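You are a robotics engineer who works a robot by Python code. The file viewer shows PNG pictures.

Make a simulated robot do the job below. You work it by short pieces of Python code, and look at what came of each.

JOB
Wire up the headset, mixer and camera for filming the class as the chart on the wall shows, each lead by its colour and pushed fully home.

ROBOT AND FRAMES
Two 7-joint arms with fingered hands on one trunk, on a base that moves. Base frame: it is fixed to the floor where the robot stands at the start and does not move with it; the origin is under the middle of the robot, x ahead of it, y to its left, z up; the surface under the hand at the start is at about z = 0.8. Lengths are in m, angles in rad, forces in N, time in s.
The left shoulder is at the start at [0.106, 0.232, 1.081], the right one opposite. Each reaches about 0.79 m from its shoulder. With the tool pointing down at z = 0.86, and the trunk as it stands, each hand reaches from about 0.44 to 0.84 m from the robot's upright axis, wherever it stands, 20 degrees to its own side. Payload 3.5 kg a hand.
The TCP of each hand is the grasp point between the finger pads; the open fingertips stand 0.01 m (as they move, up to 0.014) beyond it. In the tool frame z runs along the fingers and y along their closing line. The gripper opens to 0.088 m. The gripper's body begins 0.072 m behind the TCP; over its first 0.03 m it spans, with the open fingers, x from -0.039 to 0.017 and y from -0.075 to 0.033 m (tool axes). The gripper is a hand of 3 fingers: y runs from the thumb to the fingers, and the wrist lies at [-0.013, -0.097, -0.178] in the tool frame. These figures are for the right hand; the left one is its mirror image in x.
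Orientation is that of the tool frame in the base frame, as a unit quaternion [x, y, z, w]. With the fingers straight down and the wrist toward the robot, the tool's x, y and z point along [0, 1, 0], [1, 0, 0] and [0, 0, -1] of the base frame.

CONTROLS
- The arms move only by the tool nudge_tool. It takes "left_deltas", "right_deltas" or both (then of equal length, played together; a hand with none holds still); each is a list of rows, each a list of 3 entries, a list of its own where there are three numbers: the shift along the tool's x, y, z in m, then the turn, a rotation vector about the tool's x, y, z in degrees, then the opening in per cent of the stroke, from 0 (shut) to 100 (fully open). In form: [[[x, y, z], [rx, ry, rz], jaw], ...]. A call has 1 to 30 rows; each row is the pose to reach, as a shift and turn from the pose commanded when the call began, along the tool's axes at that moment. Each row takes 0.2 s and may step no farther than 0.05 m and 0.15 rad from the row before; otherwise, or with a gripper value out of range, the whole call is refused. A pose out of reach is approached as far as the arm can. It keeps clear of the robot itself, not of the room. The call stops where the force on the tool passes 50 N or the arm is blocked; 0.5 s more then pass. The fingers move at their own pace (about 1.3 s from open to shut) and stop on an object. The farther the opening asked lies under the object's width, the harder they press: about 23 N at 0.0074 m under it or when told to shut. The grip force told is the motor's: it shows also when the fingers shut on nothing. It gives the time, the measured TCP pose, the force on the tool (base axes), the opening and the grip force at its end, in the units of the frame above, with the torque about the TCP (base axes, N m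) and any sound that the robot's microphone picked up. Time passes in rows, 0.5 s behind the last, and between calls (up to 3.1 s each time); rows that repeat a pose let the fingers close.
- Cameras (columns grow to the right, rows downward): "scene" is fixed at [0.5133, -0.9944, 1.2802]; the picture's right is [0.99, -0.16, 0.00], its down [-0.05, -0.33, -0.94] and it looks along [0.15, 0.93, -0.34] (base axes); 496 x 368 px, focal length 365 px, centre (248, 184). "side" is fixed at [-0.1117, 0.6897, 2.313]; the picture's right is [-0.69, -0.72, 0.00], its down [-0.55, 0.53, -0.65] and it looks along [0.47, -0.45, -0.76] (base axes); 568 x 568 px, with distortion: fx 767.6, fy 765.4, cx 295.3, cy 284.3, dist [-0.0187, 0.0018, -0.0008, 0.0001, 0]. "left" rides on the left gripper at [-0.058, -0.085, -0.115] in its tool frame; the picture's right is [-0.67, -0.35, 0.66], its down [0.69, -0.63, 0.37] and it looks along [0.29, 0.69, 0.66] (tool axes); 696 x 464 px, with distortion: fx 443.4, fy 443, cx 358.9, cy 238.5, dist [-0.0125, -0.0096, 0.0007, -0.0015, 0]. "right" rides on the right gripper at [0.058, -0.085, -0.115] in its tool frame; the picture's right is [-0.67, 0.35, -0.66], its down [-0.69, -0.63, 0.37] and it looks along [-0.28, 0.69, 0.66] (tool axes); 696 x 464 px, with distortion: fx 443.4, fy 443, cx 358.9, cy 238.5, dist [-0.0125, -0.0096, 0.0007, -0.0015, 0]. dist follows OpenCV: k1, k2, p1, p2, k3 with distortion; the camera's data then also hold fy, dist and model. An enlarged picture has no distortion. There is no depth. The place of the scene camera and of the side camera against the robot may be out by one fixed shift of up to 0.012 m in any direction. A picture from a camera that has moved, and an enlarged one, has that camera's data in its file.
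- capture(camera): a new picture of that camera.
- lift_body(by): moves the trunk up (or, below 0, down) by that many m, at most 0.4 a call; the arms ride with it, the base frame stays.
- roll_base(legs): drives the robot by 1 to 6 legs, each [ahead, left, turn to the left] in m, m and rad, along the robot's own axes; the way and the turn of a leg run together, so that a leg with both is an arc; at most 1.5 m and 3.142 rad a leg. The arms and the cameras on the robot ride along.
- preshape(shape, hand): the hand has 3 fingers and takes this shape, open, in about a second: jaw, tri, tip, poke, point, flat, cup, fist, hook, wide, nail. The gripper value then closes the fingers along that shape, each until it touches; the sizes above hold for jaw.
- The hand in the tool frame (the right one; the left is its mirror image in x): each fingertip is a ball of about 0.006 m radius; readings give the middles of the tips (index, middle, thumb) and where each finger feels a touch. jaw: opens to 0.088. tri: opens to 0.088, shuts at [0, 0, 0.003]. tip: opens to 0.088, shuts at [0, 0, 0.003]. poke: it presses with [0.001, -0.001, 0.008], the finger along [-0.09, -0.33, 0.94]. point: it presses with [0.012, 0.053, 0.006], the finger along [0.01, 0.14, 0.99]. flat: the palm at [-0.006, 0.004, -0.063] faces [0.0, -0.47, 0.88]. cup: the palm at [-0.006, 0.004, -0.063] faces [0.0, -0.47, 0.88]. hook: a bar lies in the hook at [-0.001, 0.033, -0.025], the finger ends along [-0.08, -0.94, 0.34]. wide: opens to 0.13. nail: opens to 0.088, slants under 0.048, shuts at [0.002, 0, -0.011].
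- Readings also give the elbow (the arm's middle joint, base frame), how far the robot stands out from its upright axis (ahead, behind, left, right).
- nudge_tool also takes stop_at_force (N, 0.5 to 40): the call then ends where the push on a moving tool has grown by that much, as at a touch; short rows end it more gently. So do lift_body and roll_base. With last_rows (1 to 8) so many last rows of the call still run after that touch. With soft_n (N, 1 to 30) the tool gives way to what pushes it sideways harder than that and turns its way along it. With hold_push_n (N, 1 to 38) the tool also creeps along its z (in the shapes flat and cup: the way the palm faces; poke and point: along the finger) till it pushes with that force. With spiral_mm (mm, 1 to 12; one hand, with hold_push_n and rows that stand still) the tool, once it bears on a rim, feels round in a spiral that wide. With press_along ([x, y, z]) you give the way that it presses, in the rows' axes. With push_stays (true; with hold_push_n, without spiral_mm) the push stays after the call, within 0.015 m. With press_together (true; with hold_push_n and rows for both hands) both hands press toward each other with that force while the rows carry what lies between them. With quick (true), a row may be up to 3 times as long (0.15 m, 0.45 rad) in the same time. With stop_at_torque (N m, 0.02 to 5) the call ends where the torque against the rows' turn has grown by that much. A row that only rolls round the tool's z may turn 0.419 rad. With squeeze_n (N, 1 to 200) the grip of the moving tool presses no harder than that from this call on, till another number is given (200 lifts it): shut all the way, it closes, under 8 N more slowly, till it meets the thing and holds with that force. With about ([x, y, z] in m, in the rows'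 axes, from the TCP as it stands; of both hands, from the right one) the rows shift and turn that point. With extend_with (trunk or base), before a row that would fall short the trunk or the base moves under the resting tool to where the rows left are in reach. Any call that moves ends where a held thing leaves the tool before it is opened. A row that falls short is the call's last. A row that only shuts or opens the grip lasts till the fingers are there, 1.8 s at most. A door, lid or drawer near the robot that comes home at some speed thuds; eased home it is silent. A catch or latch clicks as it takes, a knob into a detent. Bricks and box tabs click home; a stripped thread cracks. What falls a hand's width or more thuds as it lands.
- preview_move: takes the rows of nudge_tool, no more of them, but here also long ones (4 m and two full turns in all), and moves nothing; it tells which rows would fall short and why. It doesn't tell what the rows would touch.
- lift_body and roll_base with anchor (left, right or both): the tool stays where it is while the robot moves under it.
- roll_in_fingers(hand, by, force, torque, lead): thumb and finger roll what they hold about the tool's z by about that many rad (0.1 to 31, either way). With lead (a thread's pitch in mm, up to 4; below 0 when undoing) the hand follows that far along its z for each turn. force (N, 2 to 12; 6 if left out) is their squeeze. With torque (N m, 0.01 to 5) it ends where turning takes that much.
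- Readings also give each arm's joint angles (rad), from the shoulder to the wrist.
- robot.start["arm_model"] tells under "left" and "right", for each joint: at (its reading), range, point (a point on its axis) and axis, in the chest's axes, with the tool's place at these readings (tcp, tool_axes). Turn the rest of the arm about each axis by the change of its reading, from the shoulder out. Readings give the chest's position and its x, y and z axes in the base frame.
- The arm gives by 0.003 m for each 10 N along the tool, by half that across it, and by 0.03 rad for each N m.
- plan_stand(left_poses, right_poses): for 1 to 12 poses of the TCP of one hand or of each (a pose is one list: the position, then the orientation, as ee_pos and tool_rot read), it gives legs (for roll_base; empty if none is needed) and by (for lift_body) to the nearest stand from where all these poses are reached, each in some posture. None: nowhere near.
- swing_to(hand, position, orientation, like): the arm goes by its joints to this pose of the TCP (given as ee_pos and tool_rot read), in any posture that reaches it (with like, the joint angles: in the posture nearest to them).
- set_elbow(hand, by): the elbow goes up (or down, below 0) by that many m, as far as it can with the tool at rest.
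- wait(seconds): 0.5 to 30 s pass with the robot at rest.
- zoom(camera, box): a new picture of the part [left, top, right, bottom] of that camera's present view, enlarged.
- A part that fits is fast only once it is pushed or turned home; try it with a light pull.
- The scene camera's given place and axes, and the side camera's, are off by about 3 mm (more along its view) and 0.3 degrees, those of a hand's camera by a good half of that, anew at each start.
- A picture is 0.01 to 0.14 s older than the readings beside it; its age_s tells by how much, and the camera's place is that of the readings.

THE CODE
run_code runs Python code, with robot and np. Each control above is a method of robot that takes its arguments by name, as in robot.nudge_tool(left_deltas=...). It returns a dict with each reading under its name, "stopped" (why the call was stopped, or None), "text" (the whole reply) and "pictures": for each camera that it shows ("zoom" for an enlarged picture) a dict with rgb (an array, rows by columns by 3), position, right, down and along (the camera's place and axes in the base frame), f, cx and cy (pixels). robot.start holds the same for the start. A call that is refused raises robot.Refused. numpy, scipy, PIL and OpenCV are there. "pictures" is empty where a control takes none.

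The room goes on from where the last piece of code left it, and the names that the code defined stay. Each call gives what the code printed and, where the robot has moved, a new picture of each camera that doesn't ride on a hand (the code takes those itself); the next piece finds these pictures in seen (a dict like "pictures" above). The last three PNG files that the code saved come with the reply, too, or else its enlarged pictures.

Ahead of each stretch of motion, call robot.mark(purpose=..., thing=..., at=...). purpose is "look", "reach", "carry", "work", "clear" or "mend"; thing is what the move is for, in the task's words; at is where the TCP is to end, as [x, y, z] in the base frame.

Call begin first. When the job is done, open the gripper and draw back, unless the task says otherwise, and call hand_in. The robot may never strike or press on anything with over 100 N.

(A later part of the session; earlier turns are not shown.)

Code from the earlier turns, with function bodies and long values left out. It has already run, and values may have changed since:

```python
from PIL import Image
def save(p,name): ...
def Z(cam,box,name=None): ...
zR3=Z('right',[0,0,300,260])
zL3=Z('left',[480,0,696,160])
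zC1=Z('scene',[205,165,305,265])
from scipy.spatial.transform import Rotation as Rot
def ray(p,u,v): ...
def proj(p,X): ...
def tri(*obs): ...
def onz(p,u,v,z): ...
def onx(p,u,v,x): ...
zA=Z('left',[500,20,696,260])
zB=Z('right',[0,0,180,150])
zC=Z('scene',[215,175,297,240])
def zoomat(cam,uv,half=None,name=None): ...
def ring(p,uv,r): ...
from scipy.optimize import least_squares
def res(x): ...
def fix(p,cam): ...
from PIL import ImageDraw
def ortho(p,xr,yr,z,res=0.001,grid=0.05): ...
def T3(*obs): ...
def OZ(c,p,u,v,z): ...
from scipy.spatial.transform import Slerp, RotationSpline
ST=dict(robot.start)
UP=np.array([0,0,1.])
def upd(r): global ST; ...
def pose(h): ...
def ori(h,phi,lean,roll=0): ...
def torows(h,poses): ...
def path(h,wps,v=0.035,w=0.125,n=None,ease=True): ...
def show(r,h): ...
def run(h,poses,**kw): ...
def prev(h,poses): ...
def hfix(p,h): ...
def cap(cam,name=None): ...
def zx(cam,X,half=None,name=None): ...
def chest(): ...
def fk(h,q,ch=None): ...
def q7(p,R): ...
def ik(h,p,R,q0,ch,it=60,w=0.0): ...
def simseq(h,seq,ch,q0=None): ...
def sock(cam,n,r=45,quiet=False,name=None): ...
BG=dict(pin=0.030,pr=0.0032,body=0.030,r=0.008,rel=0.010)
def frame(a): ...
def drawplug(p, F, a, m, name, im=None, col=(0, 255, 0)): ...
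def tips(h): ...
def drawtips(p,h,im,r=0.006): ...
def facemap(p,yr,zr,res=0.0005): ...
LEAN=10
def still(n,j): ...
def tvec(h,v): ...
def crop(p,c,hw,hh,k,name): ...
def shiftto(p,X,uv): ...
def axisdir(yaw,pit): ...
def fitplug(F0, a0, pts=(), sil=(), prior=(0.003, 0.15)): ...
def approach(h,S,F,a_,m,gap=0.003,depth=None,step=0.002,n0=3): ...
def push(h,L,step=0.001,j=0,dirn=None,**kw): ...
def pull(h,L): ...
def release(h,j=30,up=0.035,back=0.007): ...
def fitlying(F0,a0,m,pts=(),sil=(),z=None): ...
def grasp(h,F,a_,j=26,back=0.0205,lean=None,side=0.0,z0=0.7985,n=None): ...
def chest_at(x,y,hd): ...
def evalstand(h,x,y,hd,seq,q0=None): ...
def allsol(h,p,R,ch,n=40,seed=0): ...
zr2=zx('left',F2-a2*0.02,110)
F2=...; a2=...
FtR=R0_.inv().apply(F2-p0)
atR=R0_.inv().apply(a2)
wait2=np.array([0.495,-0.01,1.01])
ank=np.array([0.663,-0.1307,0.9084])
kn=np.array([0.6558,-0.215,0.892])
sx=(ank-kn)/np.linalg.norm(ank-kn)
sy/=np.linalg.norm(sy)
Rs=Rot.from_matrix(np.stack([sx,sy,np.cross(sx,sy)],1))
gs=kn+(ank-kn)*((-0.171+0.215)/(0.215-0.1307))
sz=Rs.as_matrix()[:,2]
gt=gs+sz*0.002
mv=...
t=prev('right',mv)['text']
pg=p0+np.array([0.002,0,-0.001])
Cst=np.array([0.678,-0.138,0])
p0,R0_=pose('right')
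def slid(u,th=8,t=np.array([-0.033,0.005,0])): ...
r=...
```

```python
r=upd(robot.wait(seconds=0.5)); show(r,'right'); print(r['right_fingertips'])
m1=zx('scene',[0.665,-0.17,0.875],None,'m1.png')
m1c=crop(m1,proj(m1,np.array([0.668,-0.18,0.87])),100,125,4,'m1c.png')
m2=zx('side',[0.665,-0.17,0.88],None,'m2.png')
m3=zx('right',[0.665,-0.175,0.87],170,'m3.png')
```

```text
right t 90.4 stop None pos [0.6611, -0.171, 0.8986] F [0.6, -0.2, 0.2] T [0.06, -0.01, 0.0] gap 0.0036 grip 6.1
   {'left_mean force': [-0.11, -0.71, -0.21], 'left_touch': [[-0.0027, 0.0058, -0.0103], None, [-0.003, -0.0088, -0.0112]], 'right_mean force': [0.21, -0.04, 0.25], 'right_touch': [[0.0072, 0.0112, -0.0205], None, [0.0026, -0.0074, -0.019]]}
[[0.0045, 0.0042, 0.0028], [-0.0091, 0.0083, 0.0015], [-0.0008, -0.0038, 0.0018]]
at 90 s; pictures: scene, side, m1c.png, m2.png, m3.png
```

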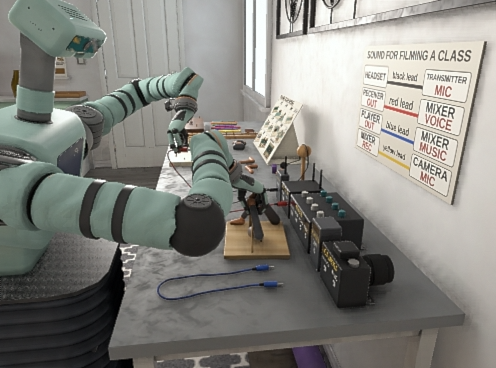

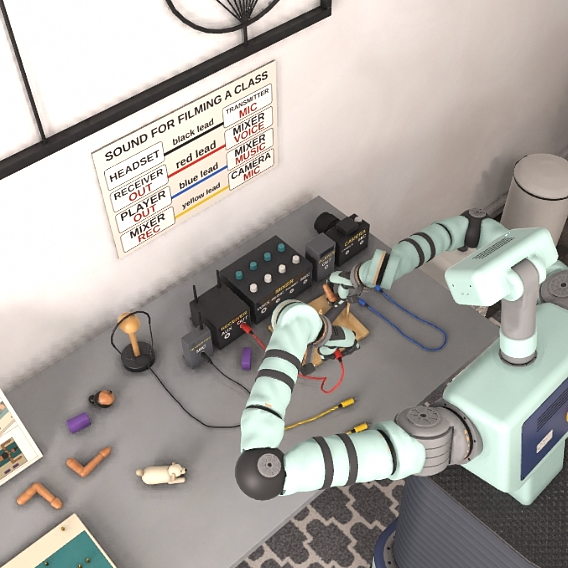

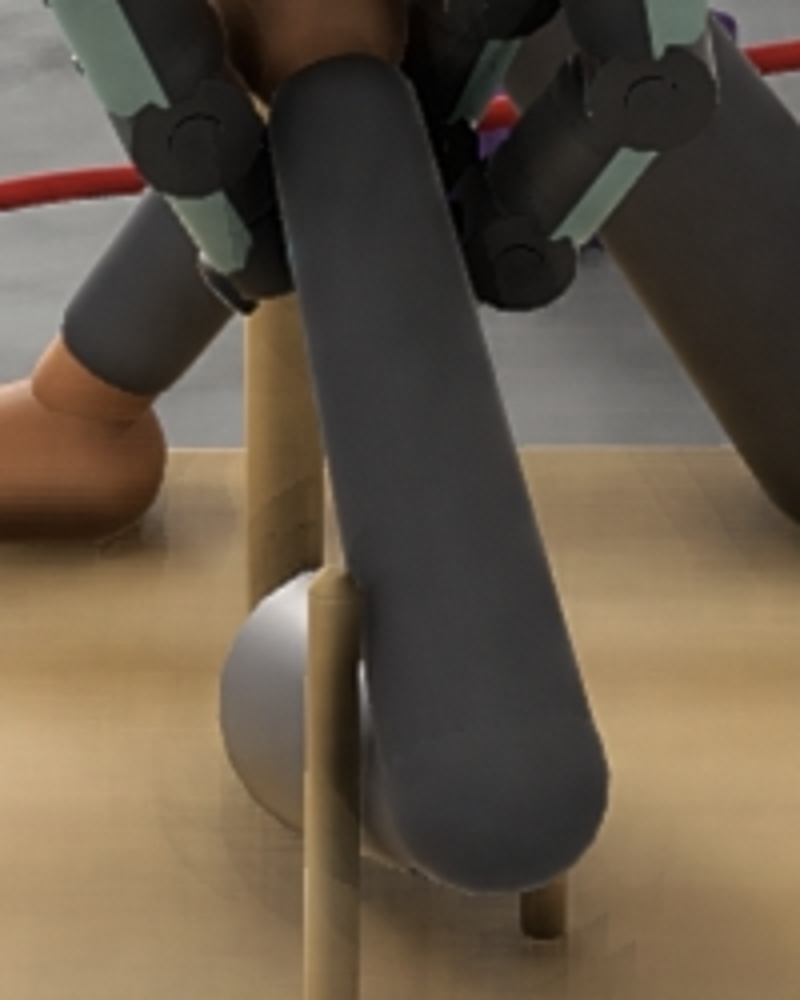

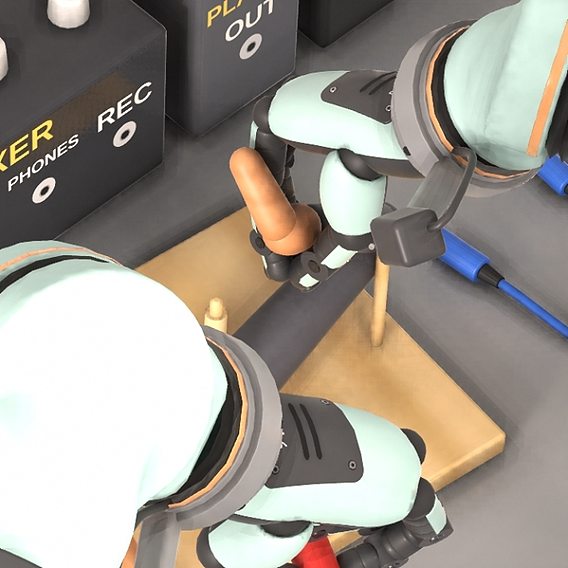

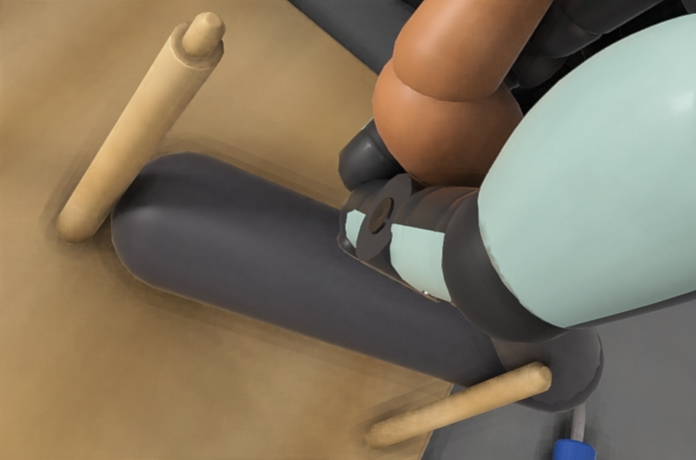

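```python
m4=cap('left','m4.png'); print(proj(m4,np.array([[0.665,-0.13,0.9],[0.656,-0.215,0.89],[0.688,-0.166,0.82]])))
m5=zx('right',[0.665,-0.135,0.905],None,'m5.png')
m6=zx('right',[0.658,-0.215,0.875],80,'m6.png')
```

```text
[[311.0179 483.1987]
 [279.9172 407.7143]
 [356.7224 470.3389]]
at 90 s; pictures: m4.png, m5.png, m6.png
```

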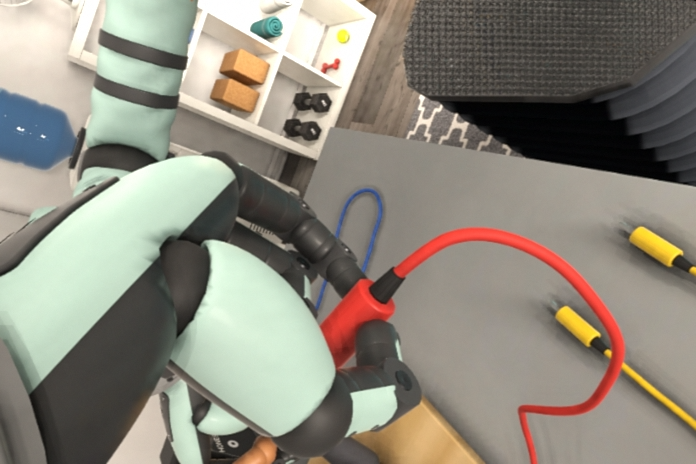

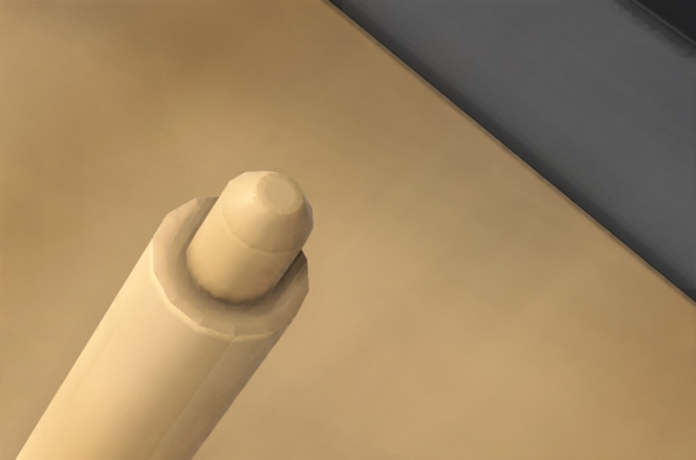

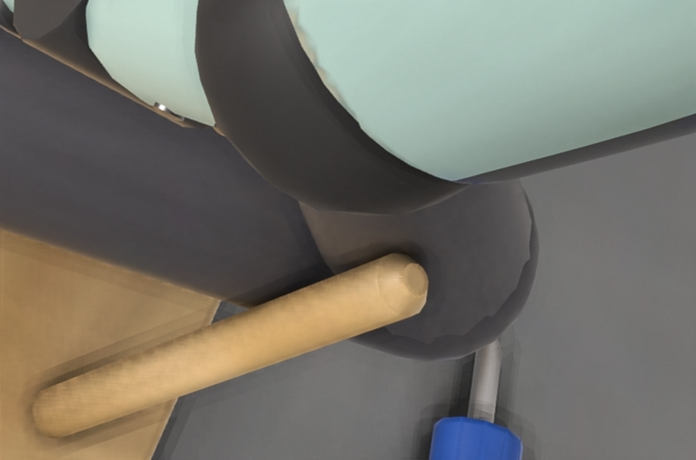

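```python
import glob
print(sorted(glob.glob('*zoom*'))[-14:])
fB=fix(zB,'right'); fA=fix(zA,'left'); fC=fix(zC,'scene'); fR3=fix(zR3,'right'); fC1=fix(zC1,'scene'); fL3=fix(zL3,'left')
oR=crop(fR3,(325,190),100,140,3,'oR.png'); oL=crop(fA,(570,100),126,100,3,'oL.png'); oC=crop(fC1,(255,190),70,115,4,'oC.png')
```

```text
[]
at 90 s; pictures: oR.png, oL.png, oC.png
```

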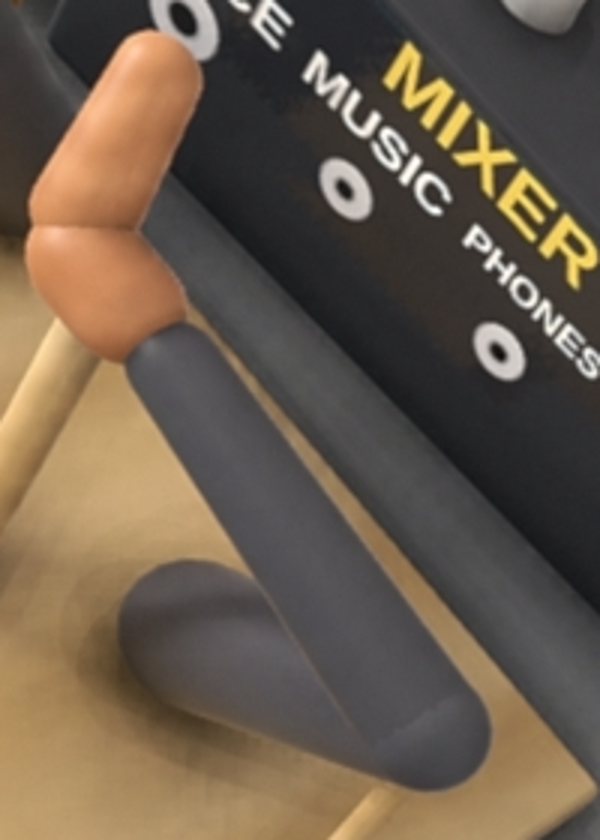

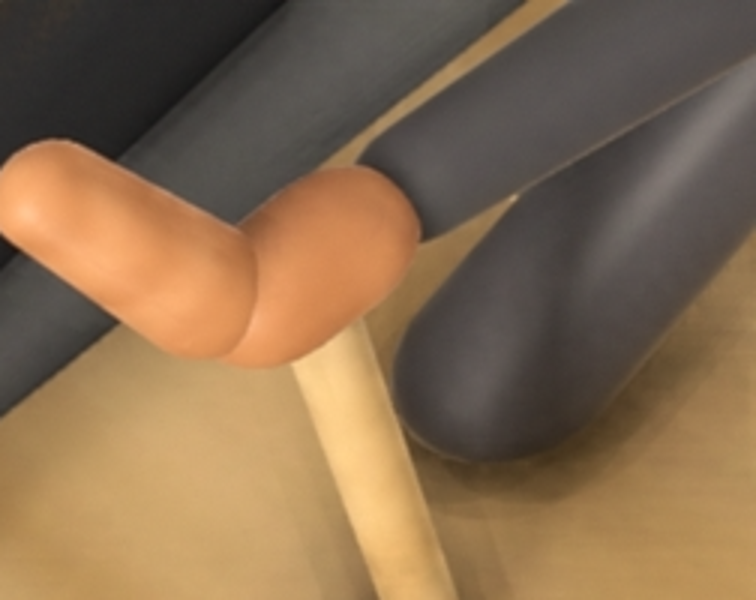

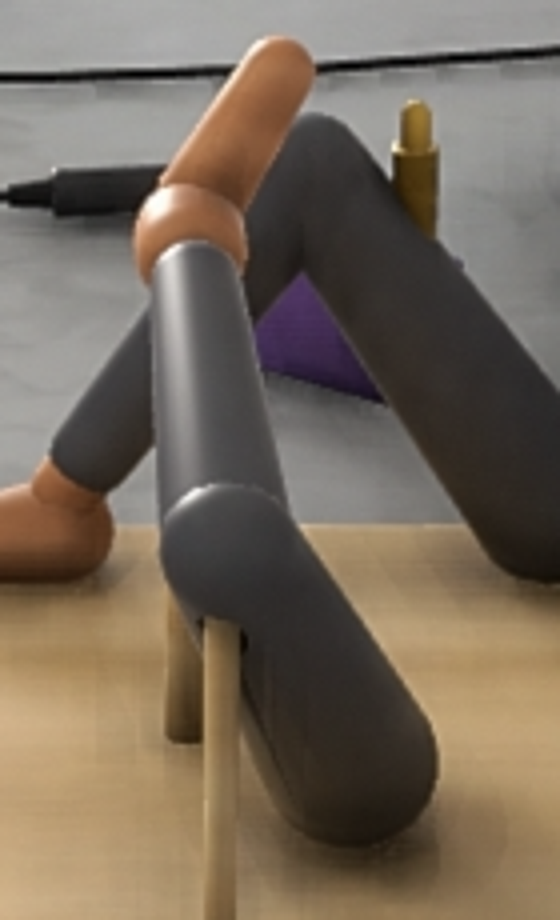

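```python
TT=np.linspace(0,1,60)[:,None]
def capres(o,d,P0,P1,r0,r1):
    Q=P0+(P1-P0)*TT-o; return (np.linalg.norm(np.cross(Q,d),axis=1)-(r0+(r1-r0)*TT[:,0])).min()
def mk(p,part,uvs): return [(part,)+ray(p,u,v) for u,v in uvs]
sil0=mk(oR,'f',[(150,30),(190,42),(203,72),(122,50),(75,120),(35,190),(170,150),(143,212)])+mk(oR,'s',[(128,368),(200,480),(300,635),(360,725),(200,330),(290,448),(400,597),(478,700),(492,740),(470,780),(430,791)])+mk(oR,'t',[(118,625),(140,578),(190,559),(135,680),(220,725),(330,768),(250,577)])
sil0+=mk(oL,'f',[(55,139),(10,160),(130,166),(230,222),(60,282),(160,345),(215,358)])+mk(oL,'s',[(385,130),(470,65),(560,5),(440,235),(560,168),(700,88)])+mk(oL,'t',[(393,380),(415,440),(480,462),(560,440),(420,310),(650,345),(745,245),(490,225)])
sil0+=mk(oC,'f',[(275,37),(308,52),(313,78),(250,52),(200,125),(170,168),(280,143),(250,200)])+mk(oC,'s',[(151,300),(156,430),(250,310),(275,450),(162,550),(170,590)])+mk(oC,'t',[(330,583),(420,710),(438,765),(420,822),(360,845),(300,822),(255,745)])
def legres(X,rr,sil):
    H,K,A,B,T_=X; out=[]
    for part,o,d in sil:
        out.append(capres(o,d,H,K,rr[0],rr[1]) if part=='t' else capres(o,d,K,A,rr[1],rr[2]) if part=='s' else capres(o,d,B,T_,rr[3],rr[4]))
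    return np.array(out)
X0=np.array([[0.6879,-0.1655,0.8229],[0.6558,-0.215,0.892],[0.663,-0.1307,0.9084],[0.666,-0.124,0.912],[0.6823,-0.1132,0.9336]])
s=least_squares(lambda x: np.r_[legres(x[:15].reshape(5,3),x[15:],sil0)/0.0003,(x[:15]-X0.ravel())/0.005],np.r_[X0.ravel(),.0135,.011,.0085,.0095,.0075],x_scale=0.001)
LEG=s.x[:15].reshape(5,3); LR=s.x[15:]; print(LEG,LR,'rms mm',(legres(LEG,LR,sil0).std()*1000).round(2))
def drawleg(p,X,im=None,col=(0,255,0),name=None):
    im=im or Image.fromarray(p['rgb'].astype(np.uint8)); d=ImageDraw.Draw(im); th=np.linspace(0,2*np.pi,40)
    for c,r in zip(X,LR):
        v=c-p['position'];v/=np.linalg.norm(v);e1=np.cross(v,UP);e1/=np.linalg.norm(e1);e2=np.cross(v,e1)
        d.line([tuple(q) for q in proj(p,c+r*(np.outer(np.cos(th),e1)+np.outer(np.sin(th),e2)))],fill=col)
    for i,j in((0,1),(1,2),(3,4)):
        w=np.cross(X[j]-X[i],X[i]-p['position']);w/=np.linalg.norm(w)
        for sg in(1,-1): d.line([tuple(q) for q in proj(p,np.array([X[i]+sg*w*LR[i],X[j]+sg*w*LR[j]]))],fill=col)
    if name: im.save(name)
    return im
def fitleg(sil,Xg):
    c=LEG.mean(0); R0g=Rot.align_vectors(Xg-Xg.mean(0),LEG-c)[0]
    f=lambda x:(Rot.from_rotvec(x[3:])*R0g).apply(LEG-c)+Xg.mean(0)+x[:3]
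    s=least_squares(lambda x: np.r_[legres(f(x),LR,sil)/0.0003,x[:3]/0.02,x[3:]/0.5],np.zeros(6),x_scale=[.001]*3+[.02]*3,loss='soft_l1')
    X=f(s.x); Rl=Rot.from_rotvec(s.x[3:])*R0g
    print(X,'turn',np.degrees(Rl.as_rotvec()).round(1),round(np.degrees(Rl.magnitude()),1),'res mm',(legres(X,LR,sil)*1000).round(1))
    return X,Rl
sil1=mk(m1c,'s',[(272,130),(310,360),(345,560),(420,110),(490,350),(570,640),(608,780),(570,865),(500,891),(430,870)])+mk(m1c,'t',[(220,700),(250,610),(245,785),(300,828)])
sil1+=mk(m3,'t',[(112,220),(135,172),(185,153),(130,270),(250,315),(400,368),(280,187),(335,206)])+mk(m3,'s',[(603,360),(585,398),(550,411)])+mk(m3,'f',[(400,35),(425,5),(530,30)])
sil1+=mk(m2,'f',[(230,162),(243,147),(260,155),(240,200),(275,182)])
Xg=np.array([[0.658,-0.14,0.825],[0.675,-0.22,0.86],[0.66,-0.165,0.925],[0.662,-0.16,0.93],[0.675,-0.155,0.955]])
X1,Rl1=fitleg(sil1,Xg)
drawleg(m1c,X1,name='m1c.png'); drawleg(m2,X1,name='m2.png'); drawleg(m3,X1,name='m3.png')
print('S1 top',tri((m5,279,192),(m2,216,301)),'S2 top',tri((m6,413,276),(m1c,333,570)),'hip peg foot',onz(m1c,544,933,0.8102))
```

```text
[[ 0.6882 -0.1665  0.8229]
 [ 0.6564 -0.2158  0.8899]
 [ 0.6644 -0.1322  0.9097]
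 [ 0.6681 -0.1195  0.9118]
 [ 0.6832 -0.1136  0.9332]] [0.015  0.0106 0.0071 0.0078 0.0063] rms mm 0.48
[[ 0.6682 -0.1493  0.8303]
 [ 0.6683 -0.2318  0.8636]
 [ 0.6602 -0.1706  0.9239]
 [ 0.661  -0.16    0.932 ]
 [ 0.6793 -0.1601  0.9517]] turn [30.9 11.  18.4] 37.6 res mm [ 0.1  0.4  0.5  0.1  0.4  0.4  0.5  0.  -0.2  0.1 -0.1  0.6 -0.1 -0.4 -0.3 -0.2 -0.1 -0.   0.1  1.3  0.   0.8 -0.3 -0.2  0.7 -1.2 -1.6  1.   0.
 -0.4 -0.4  2.3 -1. ]
S1 top (array([ 0.6652, -0.1306,  0.9036]), array([0.3771, 0.3771])) S2 top (array([ 0.6536, -0.2185,  0.8822]), array([0.1631, 0.1631])) hip peg foot [ 0.6863 -0.1672  0.8102]
at 90 s; pictures: m1c.png, m2.png, m3.png
```

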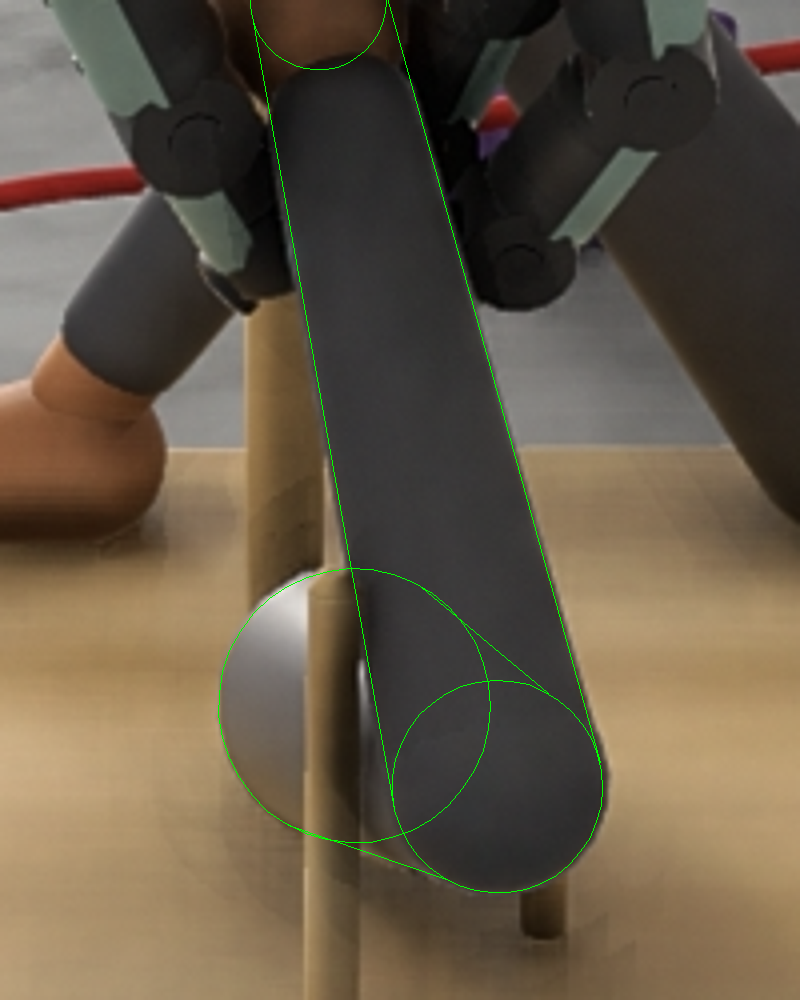

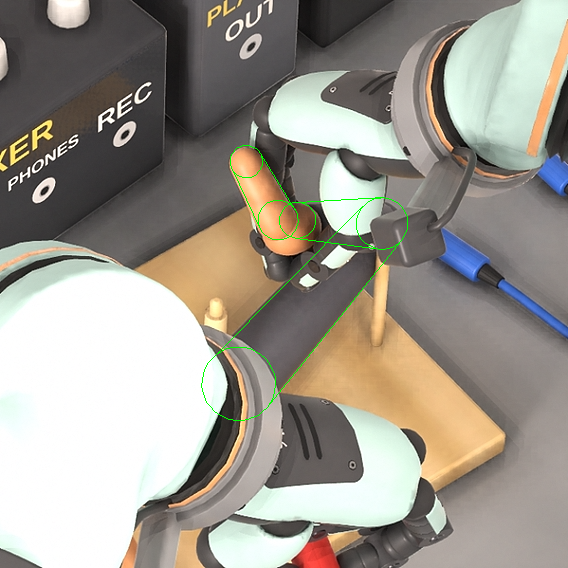

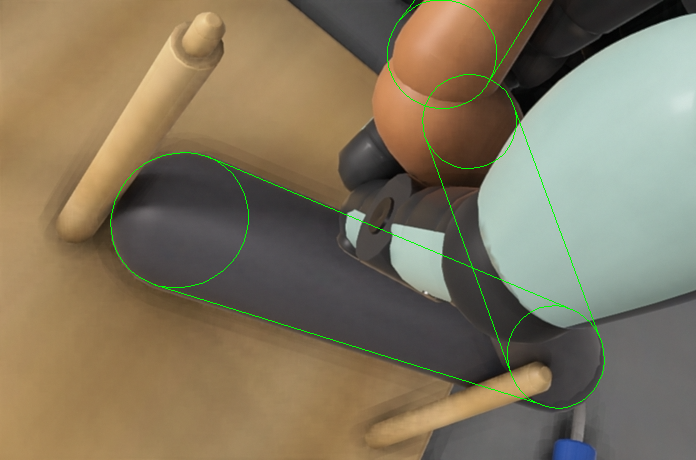

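```python
p0,R0_=pose('right'); A0=X1[2].copy(); At=R0_.inv().apply(A0-p0); print(At)
def about(Aw,tilt):
    R=Rot.from_rotvec(R0_.as_matrix()[:,1]*np.radians(tilt))*R0_
    return (np.array(Aw)-R.apply(At),R,0)
print(about(A0,10)[1].as_matrix())
wp=[about([0.6655,-0.191,0.918],10),about([0.685,-0.191,0.920],11),about([0.712,-0.189,0.918],11)]
robot.mark(purpose='mend',thing='leg of the wooden figure, back onto its pegs',at=[float(x) for x in wp[-1][0]])
mv=path('right',wp,v=0.005,w=0.04); print(len(mv)); t=prev('right',mv)['text']
if t.startswith('every') and about(A0,10)[1].as_matrix()[2,0]>0.3:
    r=run('right',mv); print(r['right_fingertips'])
    m1=zx('scene',[0.70,-0.18,0.875],None,'m1.png'); m2=zx('side',[0.70,-0.18,0.88],None,'m2.png'); m3=zx('right',[0.712,-0.185,0.87],170,'m3.png')
```

```text
[ 0.0052 -0.001  -0.0247]
[[ 0.0801  0.9964  0.0283]
 [ 0.9288 -0.0849  0.3606]
 [ 0.3617 -0.0027 -0.9323]]
15
every row is in reach
right fingertips at the last pose, as now bent (base frame): [[0.716, -0.178, 0.892], [0.719, -0.192, 0.888], [0.708, -0.184, 0.892]]
right t 93.9 stop None pos [0.7109, -0.1845, 0.8925] F [0.0, 0.4, 0.3] T [0.0, 0.0, 0.01] gap 0.0024 grip 6.1
   {'left_touch': [[-0.0029, 0.0061, -0.0105], None, [-0.0039, -0.0094, -0.0116]], 'right_touch': [[0.0066, 0.0099, -0.0195], None, [0.003, -0.0062, -0.0191]], "right joints allow a turn about the tool's z of": [0.873, -2.793]}
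[[0.0045, 0.0042, 0.0028], [-0.0095, 0.006, 0.0018], [0.0001, -0.0029, 0.0007]]
at 94 s; pictures: scene, side, m1.png, m2.png, m3.png
```

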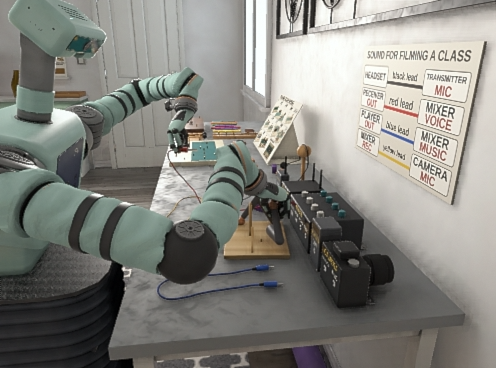

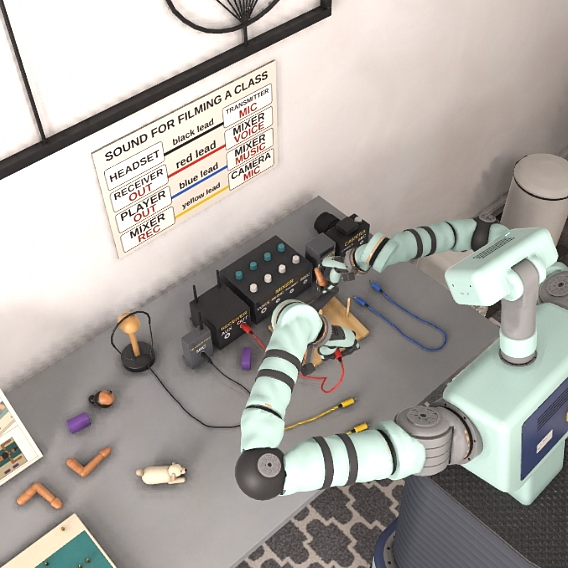

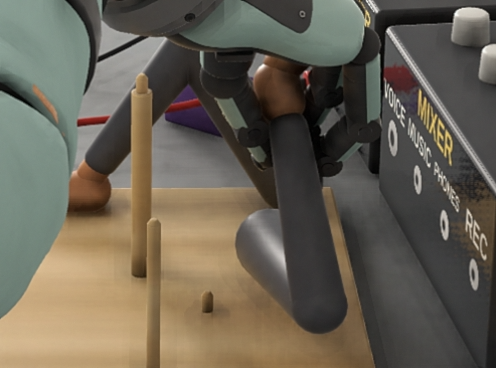

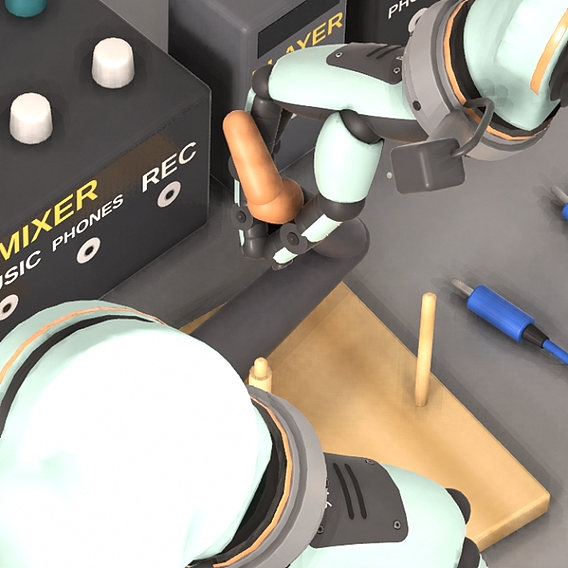

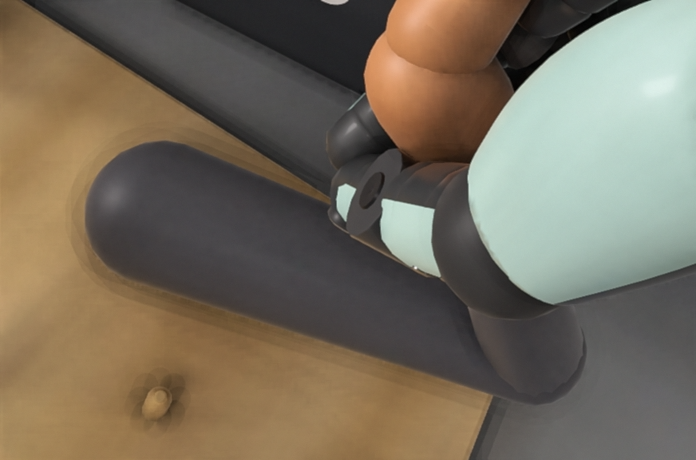

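```python
print(ST['right_elbow'],ST['right_joint angles'])
sil2=mk(m1,'s',[(271,135),(281,220),(291,300),(308,130),(328,220),(347,308),(338,327),(318,333),(300,326)])+mk(m1,'t',[(235,243),(245,217),(268,209),(245,270),(270,297)])
sil2+=mk(m3,'t',[(85,212),(108,163),(160,141),(110,265),(250,318),(420,372),(250,168),(320,192)])+mk(m3,'s',[(586,350),(568,390),(535,404),(578,320)])+mk(m3,'f',[(386,32),(395,5),(517,20)])
sil2+=mk(m2,'f',[(222,126),(236,110),(251,119),(233,160),(265,145)])+mk(m2,'t',[(200,328),(255,283),(270,358),(330,295),(369,238)])
X2,Rl2=fitleg(sil2,X1+np.array([0.05,-0.005,-0.005]))
drawleg(m1,X2,name='m1.png'); drawleg(m2,X2,name='m2.png'); drawleg(m3,X2,name='m3.png')
wts=np.array([55*0.58,55*0.42+21*0.55,21*0.45+4,3,3]); COM0=wts@LEG/wts.sum(); print('COM0',COM0,'now',wts@X2/wts.sum())
H,K,A=X2[:3]; print('thigh slope',np.degrees(np.arcsin((K-H)[2]/np.linalg.norm(K-H))),'shin slope',np.degrees(np.arcsin((A-K)[2]/np.linalg.norm(A-K))))
PEG={'S1':tri((m1,141,73),(m2,261,359))[0],'S2':tri((m1,153,218),(m2,429,295))[0],'HP':tri((m1,207,291),(m3,163,393))[0]}; print(PEG)
```

```text
[0.5045, -0.5174, 0.9962] [1.388, 0.695, -0.955, 1.796, 1.225, -1.587, 1.995]
[[ 0.7171 -0.1482  0.8308]
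 [ 0.718  -0.2358  0.8461]
 [ 0.7124 -0.1886  0.9182]
 [ 0.7136 -0.18    0.9283]
 [ 0.7326 -0.1841  0.9469]] turn [43.2 11.1 19. ] 48.5 res mm [-0.1  0.1  0.1 -0.1  0.2  0.6 -0.1 -0.9 -0.2 -0.4  0.2 -0.2  0.6  0.6  0.1  0.6  1.  -0.8  0.2  0.6  1.9  2.9  0.4 -0.2  0.2  0.2 -0.2 -0.1  0.5
 -0.  -0.4 -0.5  0.   0.  -0.3 -0.5  1.3  1.1 -0.5]
COM0 [ 0.6708 -0.1775  0.8704] now [ 0.7172 -0.1922  0.8581]
thigh slope 9.877939136764978 shin slope 56.58275372819026
{'S1': array([ 0.6635, -0.1293,  0.9071]), 'S2': array([ 0.6539, -0.2167,  0.8816]), 'HP': array([ 0.6866, -0.1671,  0.82  ])}
at 94 s; pictures: m1.png, m2.png, m3.png
```

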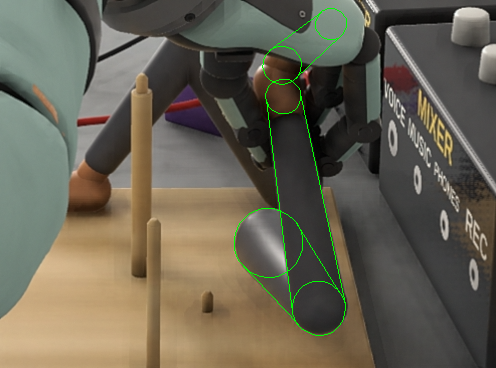

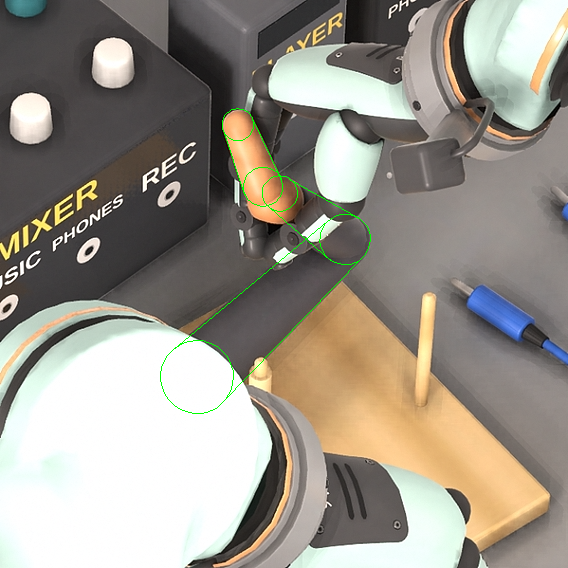

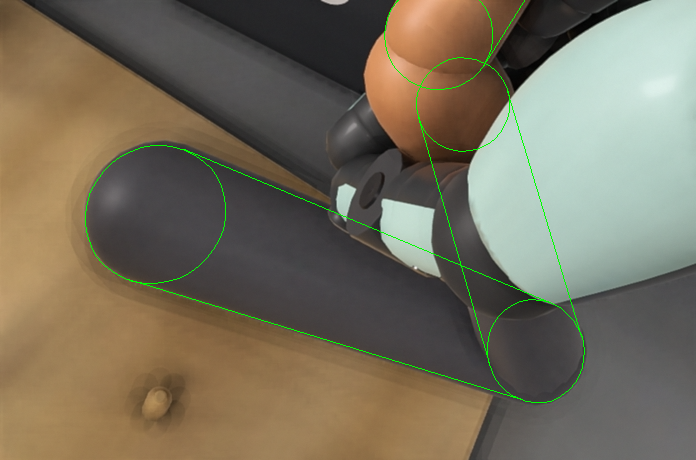

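```python
p0,R0_=pose('right'); A0=X2[2].copy(); At=R0_.inv().apply(A0-p0); print(At)
hipc=np.array([0.7165,-0.139,0.8250])
def arc(th):
    Rx=Rot.from_euler('x',th,degrees=True); return hipc+Rx.apply(X2[2]-X2[0])
wp=[about(arc(0),0),about(arc(6),6),about(arc(12.7)-UP*0.001,13)]
print([w[0] for w in wp],arc(12.7))
mv=path('right',wp,v=0.005,w=0.04); print(len(mv))
Xf=hipc+Rot.from_euler('x',12.7,degrees=True).apply(X2-X2[0])
def shinpose(X,s_=0.042,zt=0.0027,yt=0.0003):
    sx=(X[2]-X[1])/np.linalg.norm(X[2]-X[1]); n=np.cross(X[0]-X[1],sx); n/=np.linalg.norm(n)
    if n[0]<0: n=-n
    R=Rot.from_matrix(np.stack([sx,n,np.cross(sx,n)],1)); return X[1]+sx*s_-R.apply([0,yt,zt]),R
pg,Rg=shinpose(Xf); print(pg,Rg.as_matrix())
t=prev('right',mv+[(pg,Rg,30)])['text']; simseq('right',[('land',*wp[-1][:2]),('g',pg,Rg)],chest())
if t.startswith('every'):
    r=run('right',mv); print(r['right_fingertips'],r['right_elbow'])
    m1=zx('scene',[0.71,-0.18,0.865],None,'m1.png'); m2=zx('side',[0.71,-0.18,0.87],None,'m2.png'); m3=zx('right',[0.714,-0.185,0.86],170,'m3.png')
```

```text
[ 0.0059  0.0018 -0.0253]
[array([ 0.7103, -0.1753,  0.8867]), array([ 0.7105, -0.1816,  0.8825]), array([ 0.7107, -0.1879,  0.8762])] [ 0.7118 -0.1977  0.9013]
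9
[ 0.7143 -0.2157  0.8608] [[-0.0652  0.9977  0.0171]
 [ 0.35    0.0068  0.9367]
 [ 0.9345  0.0671 -0.3496]]
every row is in reach
right fingertips at the last pose, as now bent (base frame): [[0.719, -0.21, 0.865], [0.722, -0.216, 0.852], [0.712, -0.214, 0.861]]
land     err 0.0001 q [ 1.22  0.74 -0.88  1.84  1.07 -1.3   1.93] margin 0.68 elbow [ 0.48 -0.54  0.96] wrist [ 0.6  -0.29  1.01]
g        err 0.0000 q [ 0.92  0.85 -0.82  1.73  1.08 -0.3   1.41] margin 0.79 elbow [ 0.42 -0.6   0.91] wrist [ 0.62 -0.39  0.9 ]
right t 96.2 stop None pos [0.7112, -0.1869, 0.8773] F [-0.7, 0.1, 0.7] T [-0.01, 0.0, -0.02] gap 0.0024 grip 6.3
   {'left_touch': [[-0.0029, 0.0055, -0.0108], None, [-0.0016, -0.0094, -0.0107]], 'right_touch': [None, None, [0.0028, -0.0072, -0.0212]], "right joints allow a turn about the tool's z of": [1.047, -0.698]}
[[0.0045, 0.0042, 0.0028], [-0.0095, 0.006, 0.0018], [0.0001, -0.0029, 0.0007]] [0.4782, -0.546, 0.9581]
at 96 s; pictures: scene, side, m1.png, m2.png, m3.png
```

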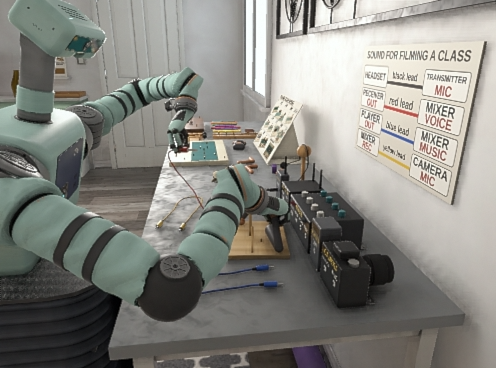

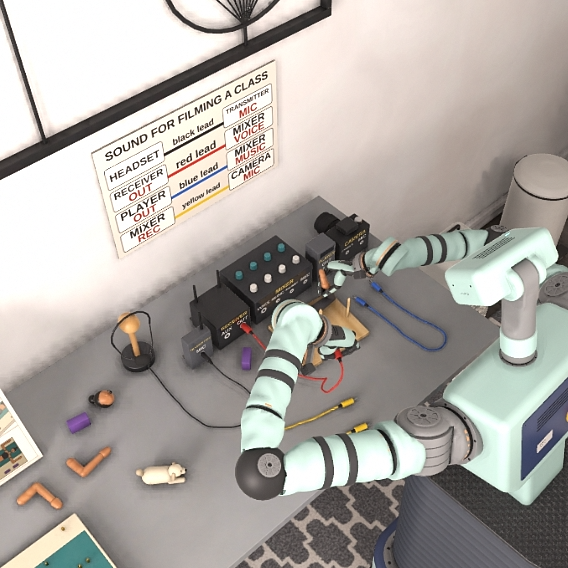

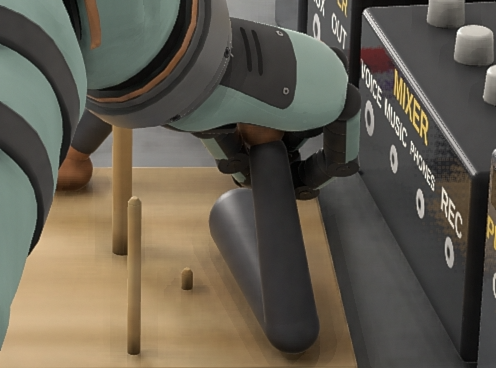

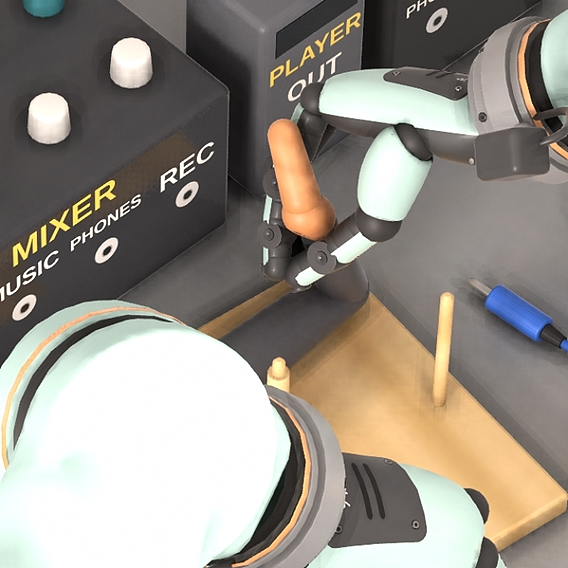

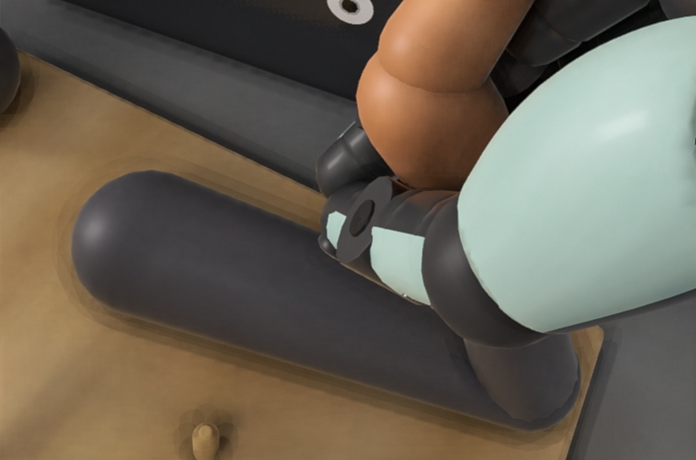

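```python
sil3=mk(m1,'s',[(250,160),(256,240),(265,320),(286,155),(303,240),(319,325),(312,346),(292,353),(272,345)])+mk(m1,'t',[(209,220),(218,196),(240,187),(218,252),(245,303)])
sil3+=mk(m3,'t',[(72,245),(95,193),(150,170),(100,301),(250,353),(420,402),(250,197),(315,222)])+mk(m3,'s',[(579,375),(562,415),(530,429),(572,345)])
sil3+=mk(m2,'f',[(266,134),(280,119),(296,128),(273,175),(307,160)])+mk(m2,'t',[(235,333),(280,296),(330,330),(300,360),(369,287)])
X3,Rl3=fitleg(sil3,Xf)
drawleg(m1,X3,name='m1.png'); drawleg(m2,X3,name='m2.png'); drawleg(m3,X3,name='m3.png')
pg,Rg=shinpose(X3); print(pg,Rg.as_matrix(),wts@X3/wts.sum())
p0,R0_=pose('right'); print('leg in tool now',R0_.inv().apply(X3-p0))
```

```text
[[ 0.7166 -0.1396  0.825 ]
 [ 0.7182 -0.2286  0.8228]
 [ 0.7113 -0.1965  0.9026]
 [ 0.7123 -0.19    0.9143]
 [ 0.7311 -0.1976  0.9319]] turn [54.2  8.9 21.1] 58.8 res mm [-0.2  0.6  0.1 -0.3  0.4  0.7  0.6 -0.2  0.3 -0.2  1.5  1.6  0.5  1.2 -0.3 -0.2  0.4  0.   1.2  1.3  2.1  2.2  0.   0.2  0.8  0.  -0.1 -0.2  0.
  0.7 -0.1 -0.8  1.5 -1.1  0.1 -1.9]
[ 0.7145 -0.2155  0.8626] [[-0.0801  0.9967  0.0149]
 [ 0.3711  0.0159  0.9284]
 [ 0.9251  0.0798 -0.3712]] [ 0.7168 -0.1881  0.8431]
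leg in tool now [[ 0.0092  0.0015  0.0701]
 [-0.0648  0.0105  0.0214]
 [ 0.0066  0.0009 -0.0263]
 [ 0.0186  0.0013 -0.0321]
 [ 0.0238  0.0207 -0.05  ]]
at 96 s; pictures: m1.png, m2.png, m3.png
```

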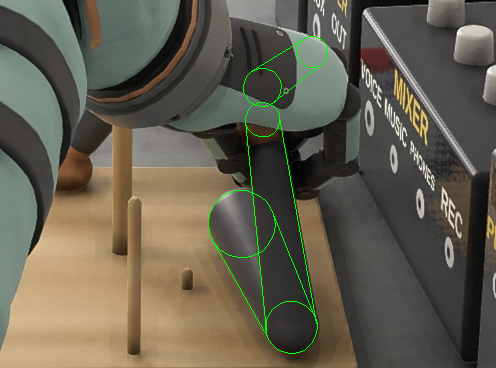

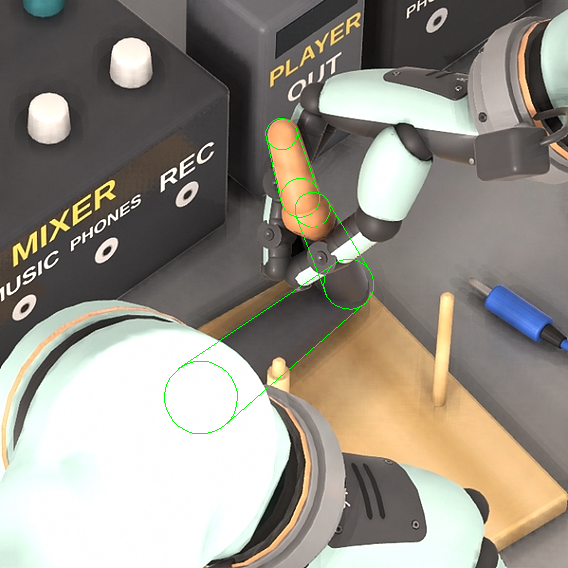

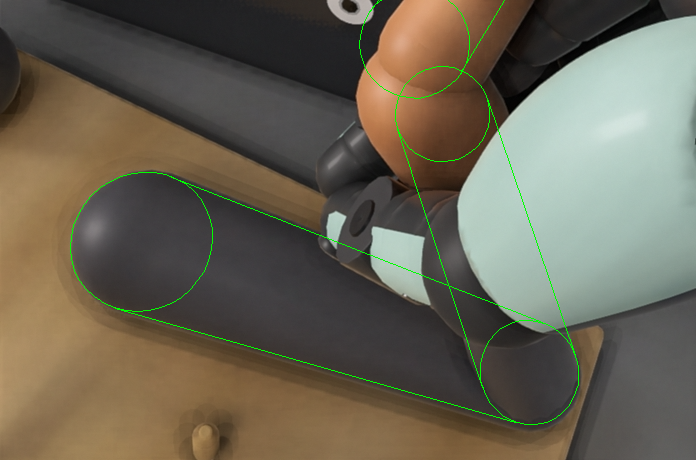

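```python
w1=shinpose(X3,0.066,-0.018); w2=shinpose(X3,0.048,-0.006)
Rm=Slerp([0,1],Rot.concatenate([R0_,Rg]))(0.7)
c1=X3[1]+(X3[2]-X3[1])/np.linalg.norm(X3[2]-X3[1])*0.070
mv=path('right',[(c1-Rm.apply([0,0.0003,-0.016]),Rm,24),(w2[0],Rg,31),(pg,Rg,31)],v=0.006,w=0.07)
mv=[(p,R,max(j,min(22,8*(i+1)))) for i,(p,R,j) in enumerate(mv)]; print(len(mv),[round(j) for p,R,j in mv])
t=prev('right',mv)['text']
if t.startswith('every'):
    r=run('right',mv,squeeze_n=6); print(r['right_fingertips'],r['right_elbow'],r['right_joint angles'])
    m1=zx('scene',[0.71,-0.18,0.865],None,'m1.png'); m2=zx('side',[0.71,-0.18,0.87],None,'m2.png'); m3=zx('right',[0.714,-0.2,0.862],150,'m3.png')
```

```text
13 [8, 16, 22, 22, 22, 22, 25, 27, 28, 30, 31, 31, 31]
every row is in reach
right fingertips at the last pose, as now bent (base frame): [[0.718, -0.211, 0.866], [0.721, -0.217, 0.853], [0.712, -0.215, 0.861]]
right t 99.7 stop None pos [0.7149, -0.215, 0.8612] F [0.0, -0.5, -1.3] T [0.02, 0.01, 0.0] gap 0.0276 grip 0.1
   {'left_touch': [[-0.0025, 0.0058, -0.0109], None, [-0.0017, -0.0089, -0.0118]], "right joints allow a turn about the tool's z of": [2.269, -2.094]}
[[0.0049, 0.0188, 0.0031], [-0.009, 0.0191, 0.0032], [-0.0002, -0.02, 0.0023]] [0.4143, -0.5958, 0.9111] [0.916, 0.843, -0.813, 1.733, 1.063, -0.311, 1.41]
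at 100 s; pictures: scene, side, m1.png, m2.png, m3.png
```

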